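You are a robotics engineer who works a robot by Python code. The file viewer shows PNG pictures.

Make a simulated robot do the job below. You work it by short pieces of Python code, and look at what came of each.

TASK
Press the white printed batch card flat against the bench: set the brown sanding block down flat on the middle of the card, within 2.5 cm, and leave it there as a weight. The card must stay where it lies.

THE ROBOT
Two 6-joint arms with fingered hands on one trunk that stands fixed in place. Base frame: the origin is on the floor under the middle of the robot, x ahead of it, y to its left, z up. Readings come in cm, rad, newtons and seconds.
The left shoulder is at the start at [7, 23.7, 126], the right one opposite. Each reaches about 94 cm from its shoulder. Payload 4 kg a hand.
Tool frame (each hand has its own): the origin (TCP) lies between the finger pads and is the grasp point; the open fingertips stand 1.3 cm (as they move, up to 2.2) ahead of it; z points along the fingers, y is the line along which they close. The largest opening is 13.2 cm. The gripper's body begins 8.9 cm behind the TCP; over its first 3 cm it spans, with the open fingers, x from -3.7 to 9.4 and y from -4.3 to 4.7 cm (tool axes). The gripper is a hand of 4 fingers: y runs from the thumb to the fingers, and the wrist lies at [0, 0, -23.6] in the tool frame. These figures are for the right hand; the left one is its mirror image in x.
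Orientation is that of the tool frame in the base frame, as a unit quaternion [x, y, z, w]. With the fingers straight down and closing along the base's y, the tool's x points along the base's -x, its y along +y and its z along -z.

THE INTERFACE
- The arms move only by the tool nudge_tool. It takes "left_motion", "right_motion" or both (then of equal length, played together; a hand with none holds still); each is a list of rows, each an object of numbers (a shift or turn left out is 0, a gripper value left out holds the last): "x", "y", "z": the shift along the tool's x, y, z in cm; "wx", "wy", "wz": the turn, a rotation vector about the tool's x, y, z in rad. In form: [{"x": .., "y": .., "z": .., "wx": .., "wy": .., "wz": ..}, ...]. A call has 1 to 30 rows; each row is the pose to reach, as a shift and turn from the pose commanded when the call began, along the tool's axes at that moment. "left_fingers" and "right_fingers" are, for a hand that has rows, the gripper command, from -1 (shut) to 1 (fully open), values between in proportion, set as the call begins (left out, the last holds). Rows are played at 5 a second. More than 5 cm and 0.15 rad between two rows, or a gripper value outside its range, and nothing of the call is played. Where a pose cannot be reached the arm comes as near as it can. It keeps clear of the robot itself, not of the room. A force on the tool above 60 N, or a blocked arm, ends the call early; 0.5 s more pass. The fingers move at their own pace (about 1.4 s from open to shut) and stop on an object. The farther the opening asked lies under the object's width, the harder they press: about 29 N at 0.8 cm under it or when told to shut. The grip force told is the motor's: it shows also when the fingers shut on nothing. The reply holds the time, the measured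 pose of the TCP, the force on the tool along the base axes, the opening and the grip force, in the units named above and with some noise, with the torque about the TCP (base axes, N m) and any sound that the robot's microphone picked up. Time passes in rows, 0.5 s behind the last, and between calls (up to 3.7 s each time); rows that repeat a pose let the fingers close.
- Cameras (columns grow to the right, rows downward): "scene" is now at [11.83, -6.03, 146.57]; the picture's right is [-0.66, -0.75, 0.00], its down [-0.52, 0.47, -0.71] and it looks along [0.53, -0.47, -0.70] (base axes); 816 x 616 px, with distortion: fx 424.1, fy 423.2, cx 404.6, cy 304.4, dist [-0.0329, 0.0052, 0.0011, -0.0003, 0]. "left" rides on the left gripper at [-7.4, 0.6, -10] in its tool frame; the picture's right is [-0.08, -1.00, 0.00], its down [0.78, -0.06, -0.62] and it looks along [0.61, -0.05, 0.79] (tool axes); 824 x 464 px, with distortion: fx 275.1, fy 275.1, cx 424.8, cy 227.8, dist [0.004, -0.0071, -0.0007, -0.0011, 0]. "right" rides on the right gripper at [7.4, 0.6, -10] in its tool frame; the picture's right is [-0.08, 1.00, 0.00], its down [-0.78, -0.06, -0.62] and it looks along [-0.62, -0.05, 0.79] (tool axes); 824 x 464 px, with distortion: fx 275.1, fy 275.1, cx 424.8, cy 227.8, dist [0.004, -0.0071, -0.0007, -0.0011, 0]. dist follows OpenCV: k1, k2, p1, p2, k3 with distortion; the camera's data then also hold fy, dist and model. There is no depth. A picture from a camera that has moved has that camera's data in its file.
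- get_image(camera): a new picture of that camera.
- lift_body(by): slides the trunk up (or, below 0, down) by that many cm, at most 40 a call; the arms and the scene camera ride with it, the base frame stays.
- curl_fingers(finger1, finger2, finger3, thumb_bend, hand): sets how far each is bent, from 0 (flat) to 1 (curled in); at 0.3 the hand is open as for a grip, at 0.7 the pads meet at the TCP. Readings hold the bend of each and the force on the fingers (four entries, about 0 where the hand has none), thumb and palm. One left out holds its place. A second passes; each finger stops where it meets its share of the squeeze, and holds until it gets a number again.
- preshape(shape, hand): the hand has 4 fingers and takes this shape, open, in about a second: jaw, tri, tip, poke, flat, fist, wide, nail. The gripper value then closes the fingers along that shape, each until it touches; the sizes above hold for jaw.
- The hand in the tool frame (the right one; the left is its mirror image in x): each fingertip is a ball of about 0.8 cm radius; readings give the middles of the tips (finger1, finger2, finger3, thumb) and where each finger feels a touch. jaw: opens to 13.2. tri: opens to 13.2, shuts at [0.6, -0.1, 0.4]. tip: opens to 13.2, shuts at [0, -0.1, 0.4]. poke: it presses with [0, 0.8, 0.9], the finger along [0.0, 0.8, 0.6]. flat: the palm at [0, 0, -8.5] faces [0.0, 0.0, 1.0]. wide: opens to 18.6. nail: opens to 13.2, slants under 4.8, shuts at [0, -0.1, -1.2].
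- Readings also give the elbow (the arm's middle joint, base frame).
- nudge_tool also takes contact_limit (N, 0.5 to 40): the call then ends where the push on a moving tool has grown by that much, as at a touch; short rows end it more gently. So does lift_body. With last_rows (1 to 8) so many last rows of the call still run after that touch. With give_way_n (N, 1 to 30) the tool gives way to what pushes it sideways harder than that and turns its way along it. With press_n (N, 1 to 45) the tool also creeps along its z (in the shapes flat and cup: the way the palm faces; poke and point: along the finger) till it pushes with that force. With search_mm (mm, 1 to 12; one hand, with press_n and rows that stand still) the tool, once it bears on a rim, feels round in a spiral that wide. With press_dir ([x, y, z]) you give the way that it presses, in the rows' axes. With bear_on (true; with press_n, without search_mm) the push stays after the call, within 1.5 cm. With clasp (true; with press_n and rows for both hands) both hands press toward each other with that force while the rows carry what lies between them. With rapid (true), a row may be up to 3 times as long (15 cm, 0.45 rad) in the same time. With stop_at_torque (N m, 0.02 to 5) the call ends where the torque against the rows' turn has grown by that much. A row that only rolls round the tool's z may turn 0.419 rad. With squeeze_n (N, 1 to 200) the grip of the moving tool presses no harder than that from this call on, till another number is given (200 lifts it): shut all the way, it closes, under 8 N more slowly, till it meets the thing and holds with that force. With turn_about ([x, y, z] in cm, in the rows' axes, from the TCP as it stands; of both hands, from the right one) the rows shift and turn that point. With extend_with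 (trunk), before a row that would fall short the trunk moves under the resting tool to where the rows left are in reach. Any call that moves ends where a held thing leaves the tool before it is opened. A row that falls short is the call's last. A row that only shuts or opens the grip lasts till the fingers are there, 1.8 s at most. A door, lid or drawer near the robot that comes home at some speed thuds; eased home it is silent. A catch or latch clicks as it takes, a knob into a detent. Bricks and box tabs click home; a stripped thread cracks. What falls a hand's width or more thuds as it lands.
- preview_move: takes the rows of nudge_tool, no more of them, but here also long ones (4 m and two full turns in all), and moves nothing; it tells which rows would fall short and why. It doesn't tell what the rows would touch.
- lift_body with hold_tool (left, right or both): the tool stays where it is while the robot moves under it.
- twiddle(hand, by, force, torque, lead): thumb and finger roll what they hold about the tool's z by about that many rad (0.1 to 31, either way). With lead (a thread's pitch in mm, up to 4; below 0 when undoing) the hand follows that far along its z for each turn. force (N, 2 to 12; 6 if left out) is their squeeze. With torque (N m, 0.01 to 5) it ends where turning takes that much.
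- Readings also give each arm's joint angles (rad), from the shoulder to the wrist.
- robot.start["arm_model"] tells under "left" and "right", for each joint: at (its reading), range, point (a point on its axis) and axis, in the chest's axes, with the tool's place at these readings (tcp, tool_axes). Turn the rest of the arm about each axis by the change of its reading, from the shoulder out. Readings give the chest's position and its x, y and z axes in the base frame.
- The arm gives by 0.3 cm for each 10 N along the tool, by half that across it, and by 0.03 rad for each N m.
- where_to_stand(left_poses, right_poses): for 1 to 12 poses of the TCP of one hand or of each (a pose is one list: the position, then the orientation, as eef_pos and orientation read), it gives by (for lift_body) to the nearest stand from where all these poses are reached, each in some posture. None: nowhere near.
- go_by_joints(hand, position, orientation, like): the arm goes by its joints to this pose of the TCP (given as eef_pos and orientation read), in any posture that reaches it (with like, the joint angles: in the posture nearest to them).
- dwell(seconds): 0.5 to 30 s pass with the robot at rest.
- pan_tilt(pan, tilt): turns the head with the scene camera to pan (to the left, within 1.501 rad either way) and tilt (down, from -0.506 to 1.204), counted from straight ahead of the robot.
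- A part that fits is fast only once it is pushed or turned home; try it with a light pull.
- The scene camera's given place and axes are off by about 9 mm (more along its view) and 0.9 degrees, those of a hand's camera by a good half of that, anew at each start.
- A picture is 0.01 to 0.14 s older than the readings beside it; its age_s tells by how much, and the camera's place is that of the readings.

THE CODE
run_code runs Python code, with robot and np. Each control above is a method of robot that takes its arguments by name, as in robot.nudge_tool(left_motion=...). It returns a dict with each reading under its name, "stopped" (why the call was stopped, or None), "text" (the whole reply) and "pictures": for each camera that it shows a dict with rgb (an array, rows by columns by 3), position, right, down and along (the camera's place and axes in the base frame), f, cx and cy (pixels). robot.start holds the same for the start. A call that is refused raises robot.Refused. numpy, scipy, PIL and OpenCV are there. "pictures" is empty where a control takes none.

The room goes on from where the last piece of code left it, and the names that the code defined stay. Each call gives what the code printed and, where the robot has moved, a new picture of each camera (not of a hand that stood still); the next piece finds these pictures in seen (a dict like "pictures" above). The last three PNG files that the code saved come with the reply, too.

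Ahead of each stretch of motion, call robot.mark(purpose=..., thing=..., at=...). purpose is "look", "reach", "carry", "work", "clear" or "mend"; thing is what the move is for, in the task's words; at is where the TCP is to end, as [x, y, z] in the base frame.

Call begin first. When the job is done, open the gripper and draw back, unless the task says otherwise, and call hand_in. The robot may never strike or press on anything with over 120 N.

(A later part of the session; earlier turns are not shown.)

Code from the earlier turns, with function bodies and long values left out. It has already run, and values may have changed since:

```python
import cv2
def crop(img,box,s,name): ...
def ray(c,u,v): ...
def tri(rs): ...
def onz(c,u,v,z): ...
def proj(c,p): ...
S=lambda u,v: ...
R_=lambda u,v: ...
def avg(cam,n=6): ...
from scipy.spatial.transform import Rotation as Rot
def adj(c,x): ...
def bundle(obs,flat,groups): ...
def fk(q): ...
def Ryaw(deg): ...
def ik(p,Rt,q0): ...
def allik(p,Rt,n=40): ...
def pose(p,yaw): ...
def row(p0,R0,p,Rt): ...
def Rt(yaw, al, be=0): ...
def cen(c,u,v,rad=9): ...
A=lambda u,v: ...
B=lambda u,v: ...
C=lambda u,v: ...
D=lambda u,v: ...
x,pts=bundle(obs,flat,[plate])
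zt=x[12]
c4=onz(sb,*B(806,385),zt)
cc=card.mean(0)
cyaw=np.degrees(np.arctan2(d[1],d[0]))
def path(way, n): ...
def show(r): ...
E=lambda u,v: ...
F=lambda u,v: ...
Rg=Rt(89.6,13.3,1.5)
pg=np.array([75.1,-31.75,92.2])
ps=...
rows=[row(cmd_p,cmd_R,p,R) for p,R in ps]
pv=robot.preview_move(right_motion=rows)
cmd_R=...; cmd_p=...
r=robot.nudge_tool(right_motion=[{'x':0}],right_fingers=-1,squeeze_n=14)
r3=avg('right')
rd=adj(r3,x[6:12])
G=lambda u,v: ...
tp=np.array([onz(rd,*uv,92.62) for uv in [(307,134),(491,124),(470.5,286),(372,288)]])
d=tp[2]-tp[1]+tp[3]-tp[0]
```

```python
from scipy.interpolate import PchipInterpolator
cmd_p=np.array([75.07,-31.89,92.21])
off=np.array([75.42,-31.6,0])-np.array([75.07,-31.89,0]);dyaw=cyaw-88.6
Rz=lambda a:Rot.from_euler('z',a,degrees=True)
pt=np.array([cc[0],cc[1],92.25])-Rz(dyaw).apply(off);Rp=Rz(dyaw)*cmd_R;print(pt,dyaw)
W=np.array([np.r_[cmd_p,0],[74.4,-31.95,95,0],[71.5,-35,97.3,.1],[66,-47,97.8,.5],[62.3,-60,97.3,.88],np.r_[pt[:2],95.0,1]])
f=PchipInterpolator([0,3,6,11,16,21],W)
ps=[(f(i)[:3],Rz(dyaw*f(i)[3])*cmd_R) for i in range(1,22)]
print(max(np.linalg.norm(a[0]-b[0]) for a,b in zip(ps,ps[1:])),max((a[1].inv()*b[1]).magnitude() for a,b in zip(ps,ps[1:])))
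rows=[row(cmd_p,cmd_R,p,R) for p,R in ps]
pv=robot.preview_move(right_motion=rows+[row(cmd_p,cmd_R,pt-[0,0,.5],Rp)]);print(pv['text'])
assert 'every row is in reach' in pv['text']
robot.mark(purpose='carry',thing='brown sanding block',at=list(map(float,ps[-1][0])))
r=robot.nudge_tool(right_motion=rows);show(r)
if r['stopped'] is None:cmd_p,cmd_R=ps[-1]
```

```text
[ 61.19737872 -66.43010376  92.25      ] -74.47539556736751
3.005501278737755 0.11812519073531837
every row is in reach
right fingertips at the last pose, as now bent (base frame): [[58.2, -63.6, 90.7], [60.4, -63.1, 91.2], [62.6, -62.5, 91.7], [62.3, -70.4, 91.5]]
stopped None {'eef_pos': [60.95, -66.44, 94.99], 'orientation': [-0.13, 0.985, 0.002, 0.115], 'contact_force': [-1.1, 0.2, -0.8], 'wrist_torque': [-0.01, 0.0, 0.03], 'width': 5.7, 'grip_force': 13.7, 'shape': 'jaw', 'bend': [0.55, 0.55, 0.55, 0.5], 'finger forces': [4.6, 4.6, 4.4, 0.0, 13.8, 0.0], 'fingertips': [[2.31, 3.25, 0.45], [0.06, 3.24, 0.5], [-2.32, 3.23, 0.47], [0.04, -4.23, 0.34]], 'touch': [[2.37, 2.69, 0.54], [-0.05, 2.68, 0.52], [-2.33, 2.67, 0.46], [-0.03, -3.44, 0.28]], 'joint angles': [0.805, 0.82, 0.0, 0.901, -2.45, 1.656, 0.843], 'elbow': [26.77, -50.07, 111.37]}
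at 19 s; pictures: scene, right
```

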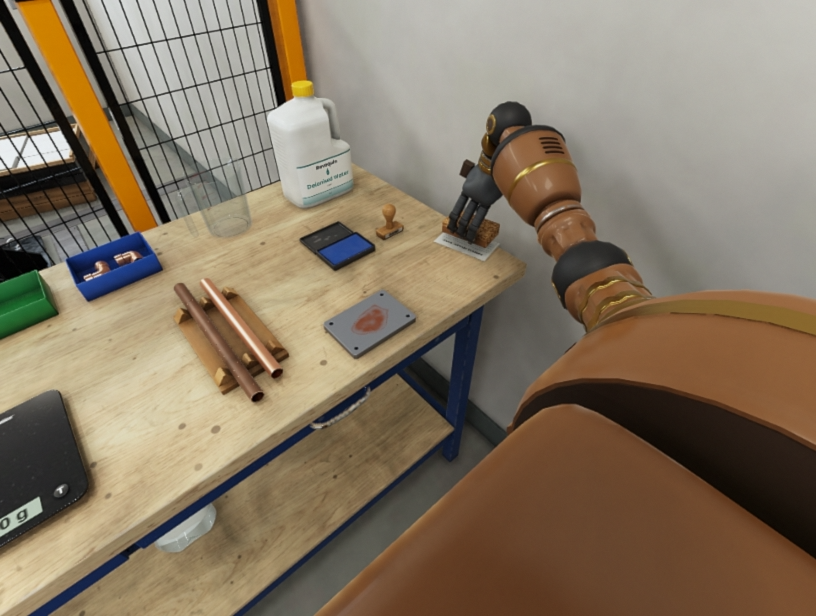

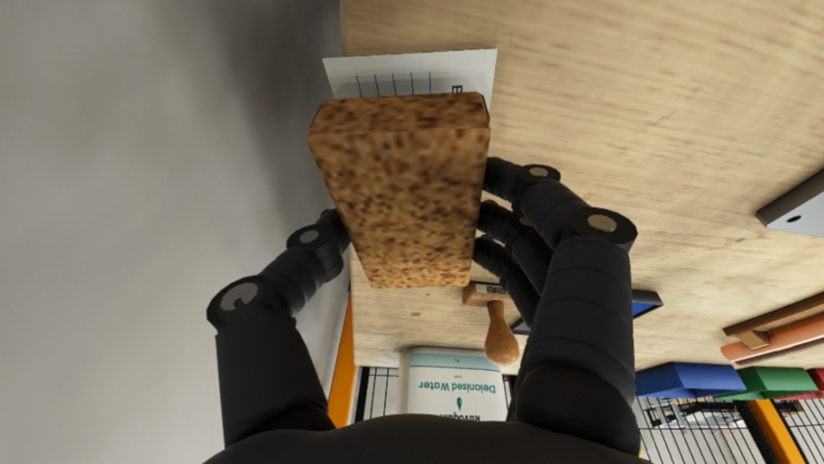

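```python
r4=avg('right');re_=adj(r4,x[6:12]);s4=avg('scene')
print(r4['position'])
n2=onz(re_,497,48,zt);n4=onz(re_,322,58,zt)
print(n2.round(2),pts['c2'].round(2),n4.round(2),c4.round(2))
print('in-hand change',np.abs(r4['rgb'][130:280,380:460].astype(float)-r3['rgb'][130:280,380:460]).mean(),cv2.phaseCorrelate(r4['rgb'][135:280,375:465].mean(2),r3['rgb'][135:280,375:465].mean(2)))
zz=92.62+94.99-92.21
tp=np.array([onz(re_,*uv,zz) for uv in [(307,134),(491,124),(470.5,286),(372,288)]]);print(tp.round(2),tp.mean(0))
crop(s4['rgb'],(420,195,540,285),9,'a.png')
```

```text
[ 51.74 -68.02 103.03]
[ 54.52 -64.22  90.04] [ 54.37 -64.45  90.03] [ 56.37 -71.69  90.04] [ 56.31 -72.06  90.04]
in-hand change 17.424444444444443 ((0.5603543714802655, -0.44843213138544513), 0.9856201855306538)
[[ 56.62 -70.94  95.4 ]
 [ 55.09 -65.07  95.4 ]
 [ 65.99 -62.19  95.4 ]
 [ 67.57 -68.37  95.4 ]] [ 61.31567243 -66.64166277  95.4       ]
at 19 s; pictures: a.png
```

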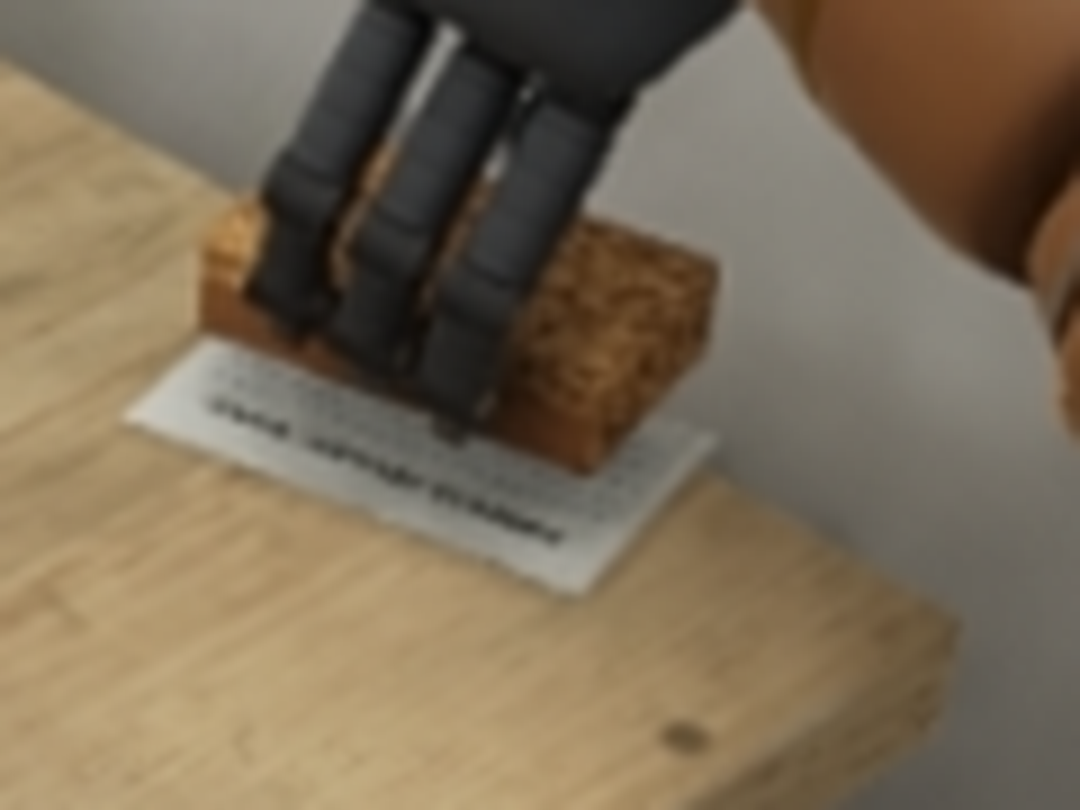

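```python
sh=np.array([.35,.3,0])
pa=cmd_p+sh+[0,0,-1.9];pb=cmd_p+sh+[0,0,-3.3]
ps=path([(cmd_p,cmd_R),(pa,cmd_R),(pb,cmd_R)],[4,7])
robot.mark(purpose='carry',thing='brown sanding block',at=[61.3,-66.15,92.2])
r=robot.nudge_tool(right_motion=[row(cmd_p,cmd_R,p,R) for p,R in ps],contact_limit=3);show(r)
```

```text
stopped stopped in row 9 (right hand): the force on the tool changed by as much as was asked; the commanded pose now lies on the row's line, as far along as the tool got {'eef_pos': [61.67, -66.0, 92.62], 'orientation': [-0.13, 0.985, 0.002, 0.115], 'contact_force': [0.9, -0.6, -0.1], 'wrist_torque': [-0.02, -0.03, 0.01], 'width': 5.7, 'grip_force': 14.3, 'shape': 'jaw', 'bend': [0.55, 0.55, 0.56, 0.5], 'finger forces': [4.8, 4.8, 4.7, 0.0, 14.3, 0.0], 'fingertips': [[2.31, 3.25, 0.45], [-0.01, 3.26, 0.6], [-2.32, 3.23, 0.47], [0.04, -4.23, 0.34]], 'touch': [[2.36, 2.75, 0.46], [-0.01, 2.63, 0.53], [-2.32, 2.57, 0.44], [-0.01, -3.58, 0.33]], 'joint angles': [0.799, 0.792, 0.0, 0.853, -2.47, 1.604, 0.827], 'elbow': [27.51, -49.28, 110.67]}
at 21 s; pictures: scene, right
```

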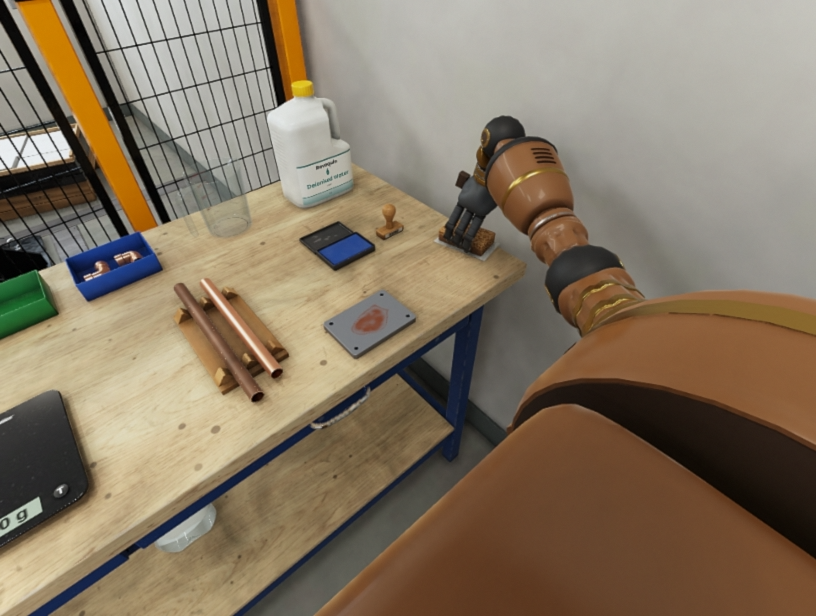

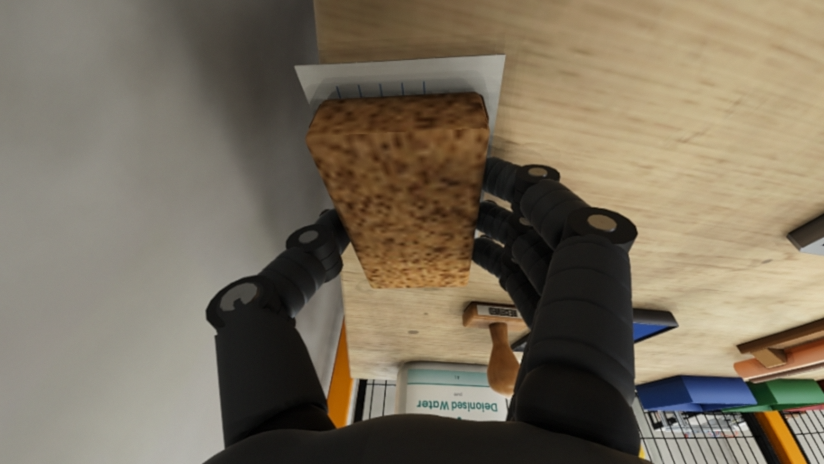

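```python
cmd_p=np.array(r['right_eef_pos'],float)
rows=[row(cmd_p,cmd_R,cmd_p-[0,0,d],cmd_R) for d in (.2,.38,.38,.38)]
robot.mark(purpose='carry',thing='brown sanding block',at=list(map(float,cmd_p-[0,0,.38])))
r=robot.nudge_tool(right_motion=rows);show(r)
cmd_p=cmd_p-[0,0,.38]
```

```text
stopped None {'eef_pos': [61.59, -65.93, 92.53], 'orientation': [-0.131, 0.984, 0.002, 0.118], 'contact_force': [0.4, -0.8, 4.3], 'mean force': [0.84, -1.02, 4.72], 'wrist_torque': [0.1, 0.04, -0.02], 'width': 5.7, 'grip_force': 13.7, 'shape': 'jaw', 'bend': [0.55, 0.56, 0.56, 0.5], 'finger forces': [4.8, 4.6, 4.3, 0.1, 14.8, 0.1], 'fingertips': [[2.26, 3.21, 0.48], [-0.01, 3.26, 0.6], [-2.32, 3.23, 0.47], [0.04, -4.23, 0.34]], 'touch': [[2.32, 2.68, 0.56], [-0.08, 2.66, 0.52], [-2.35, 2.54, 0.55], [-0.01, -3.62, 0.29]], 'joint angles': [0.791, 0.794, 0.0, 0.86, -2.463, 1.6, 0.831], 'elbow': [27.0, -49.15, 110.75]}
at 22 s; pictures: scene
```

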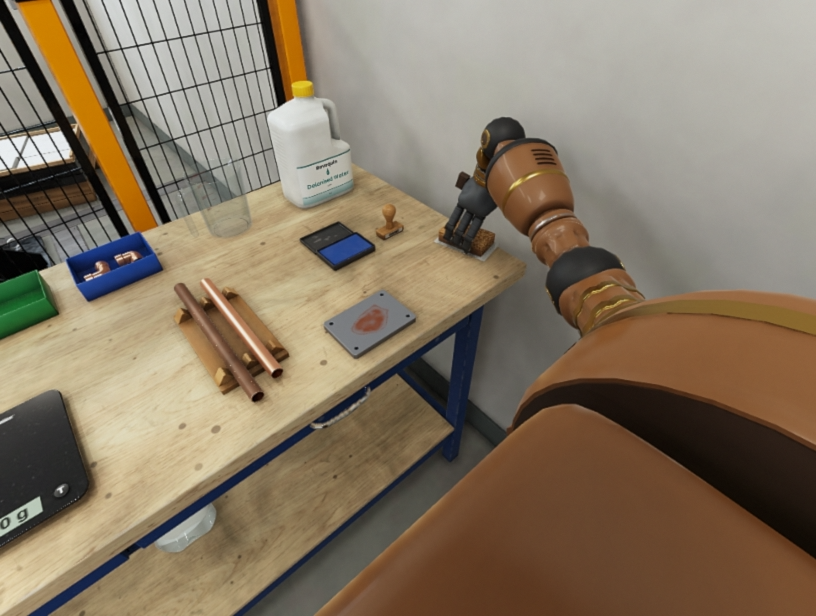

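```python
W=[(0,0,.25),(0,0,.3),(0,0,.4),(0,0,1.4),(0,0,3.2),(0,0,5.6),(-.3,.2,8.2),(-.9,.6,10.8),(-1.7,1.2,13),(-2.4,1.7,14.5),(-2.7,2,15)]
rows=[row(cmd_p,cmd_R,cmd_p+np.array(w),cmd_R) for w in W]
pv=robot.preview_move(right_motion=rows);print(pv['text'])
assert 'every row is in reach' in pv['text']
robot.mark(purpose='clear',thing='brown sanding block',at=list(map(float,cmd_p+W[-1])))
r=robot.nudge_tool(right_motion=rows,right_fingers=1);show(r)
print([l for l in r['text'].split('\n') if 'sound' in l or 'heard' in l])
```

```text
every row is in reach
right fingertips at the last pose, as now bent (base frame): [[55.9, -61.5, 106.1], [58.1, -60.9, 106.7], [60.2, -60.3, 107.2], [59.9, -68.1, 107.0]]
stopped None {'eef_pos': [59.01, -63.74, 107.06], 'orientation': [-0.129, 0.985, 0.0, 0.116], 'contact_force': [-0.2, 0.1, 0.4], 'wrist_torque': [0.03, 0.02, -0.01], 'width': 13.18, 'grip_force': 0.1, 'shape': 'jaw', 'bend': [0.3, 0.3, 0.3, 0.3], 'finger forces': [0.0, 0.1, 0.0, 0.0, 0.0, 0.1], 'fingertips': [[2.28, 7.36, 0.52], [-0.04, 7.42, 0.54], [-2.31, 7.44, 0.54], [0.01, -7.57, 0.4]], 'joint angles': [0.867, 0.895, 0.0, 1.155, -2.379, 1.93, 0.983], 'elbow': [26.15, -51.9, 113.94]}
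[]
at 25 s; pictures: scene, right
```

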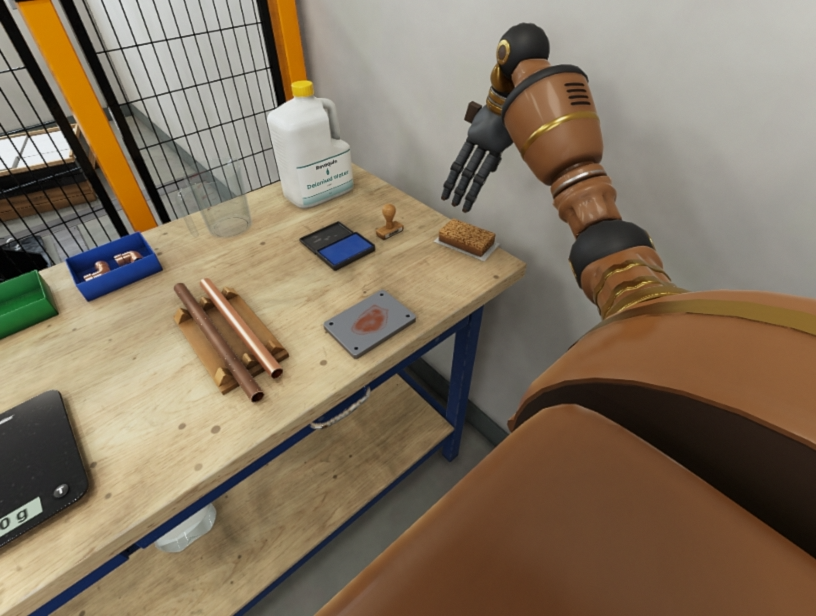

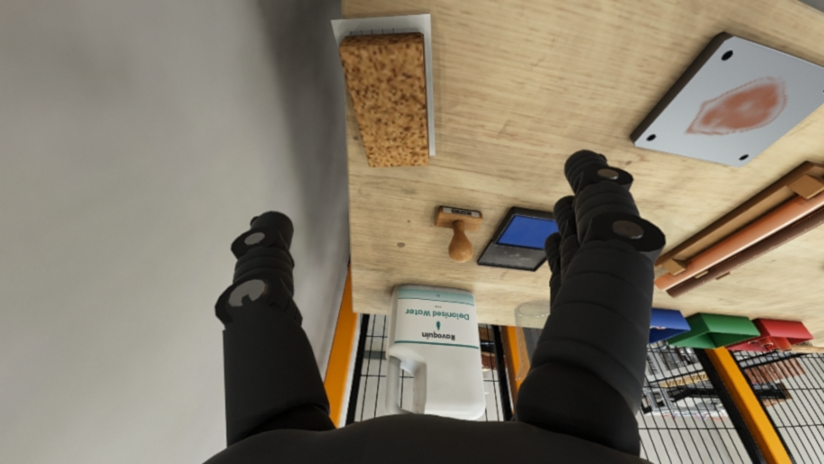

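```python
r5=avg('right');rf=adj(r5,x[6:12]);s5=avg('scene');sf=adj(s5,x[:6])
crop(r5['rgb'],(310,0,470,180),6,'a.png');crop(s5['rgb'],(420,205,540,285),10,'b.png')
for k,uv,old in [('c2',(430.5,13.5),pts['c2']),('c4',(330.5,20),c4),('c1',(435.5,155),pts['c1'])]:
    print(k,onz(rf,*uv,zt).round(2),old.round(2))
tp=np.array([onz(rf,*uv,92.7) for uv in [(338,46),(424,40),(429,165),(368,167)]]);print(tp.round(2),tp.mean(0),cc,np.linalg.norm((tp.mean(0)-cc)[:2]))
```

```text
c2 [ 54.54 -64.16  90.04] [ 54.37 -64.45  90.03]
c4 [ 56.39 -71.62  90.04] [ 56.31 -72.06  90.04]
c1 [ 66.97 -61.03  90.04] [ 66.85 -61.35  90.04]
[[ 57.11 -70.56  92.7 ]
 [ 55.53 -64.44  92.7 ]
 [ 66.41 -61.88  92.7 ]
 [ 67.91 -68.09  92.7 ]] [ 61.73754586 -66.24250162  92.7       ] [ 61.5704765  -66.68971509  90.03667633] 0.477401370629756
at 25 s; pictures: a.png, b.png
```

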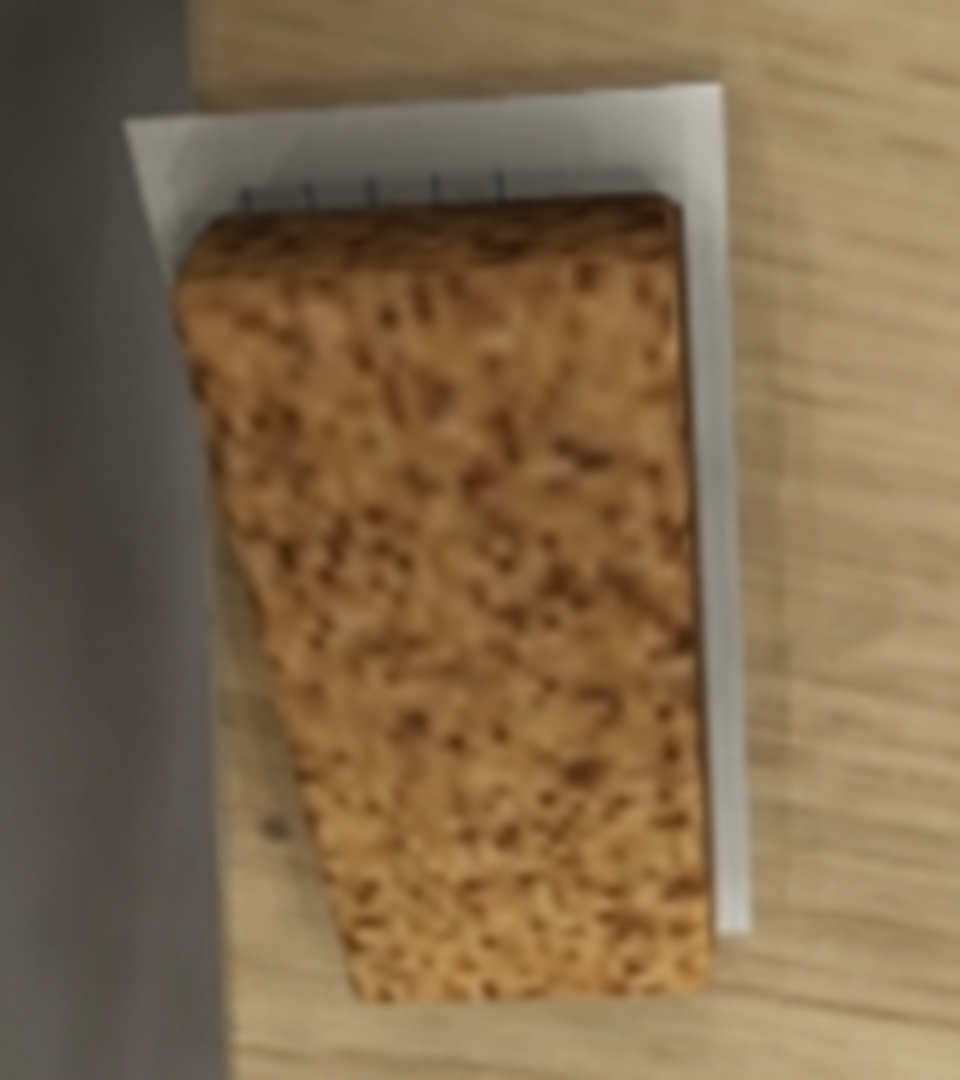

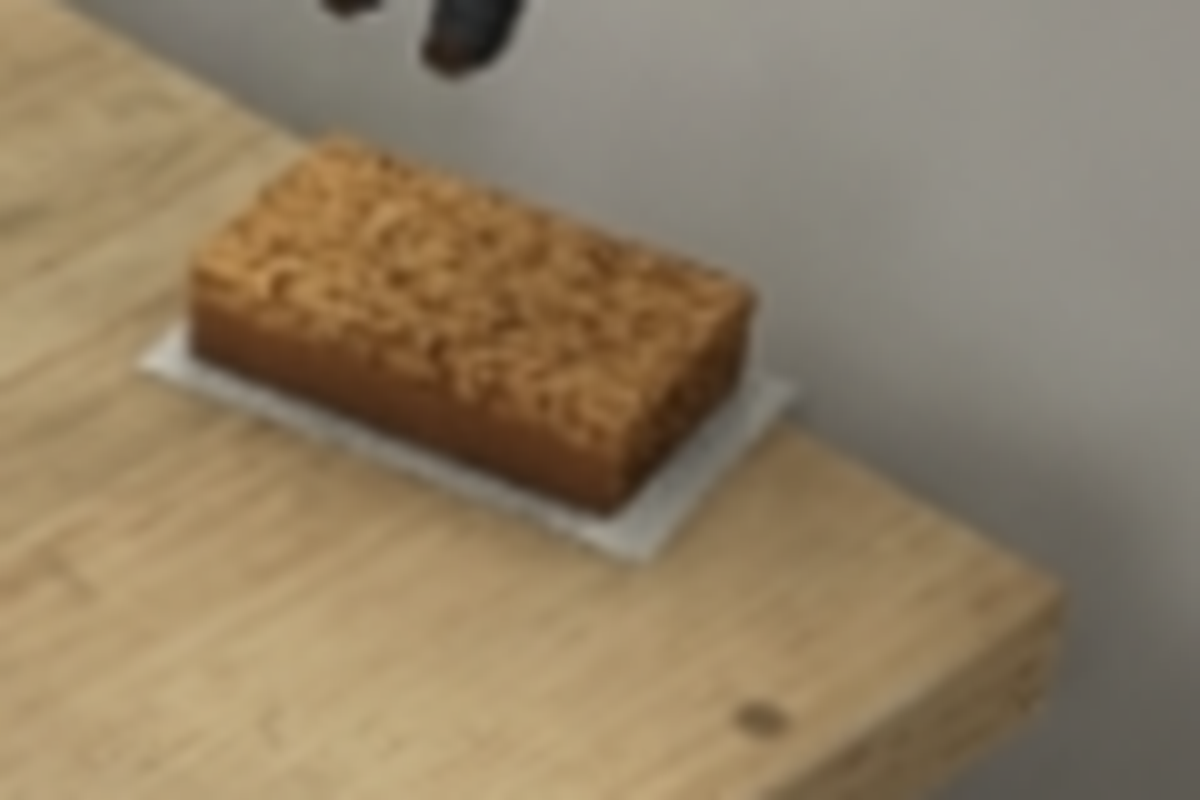

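Request:
hand_in()

```text
Handed in.
```

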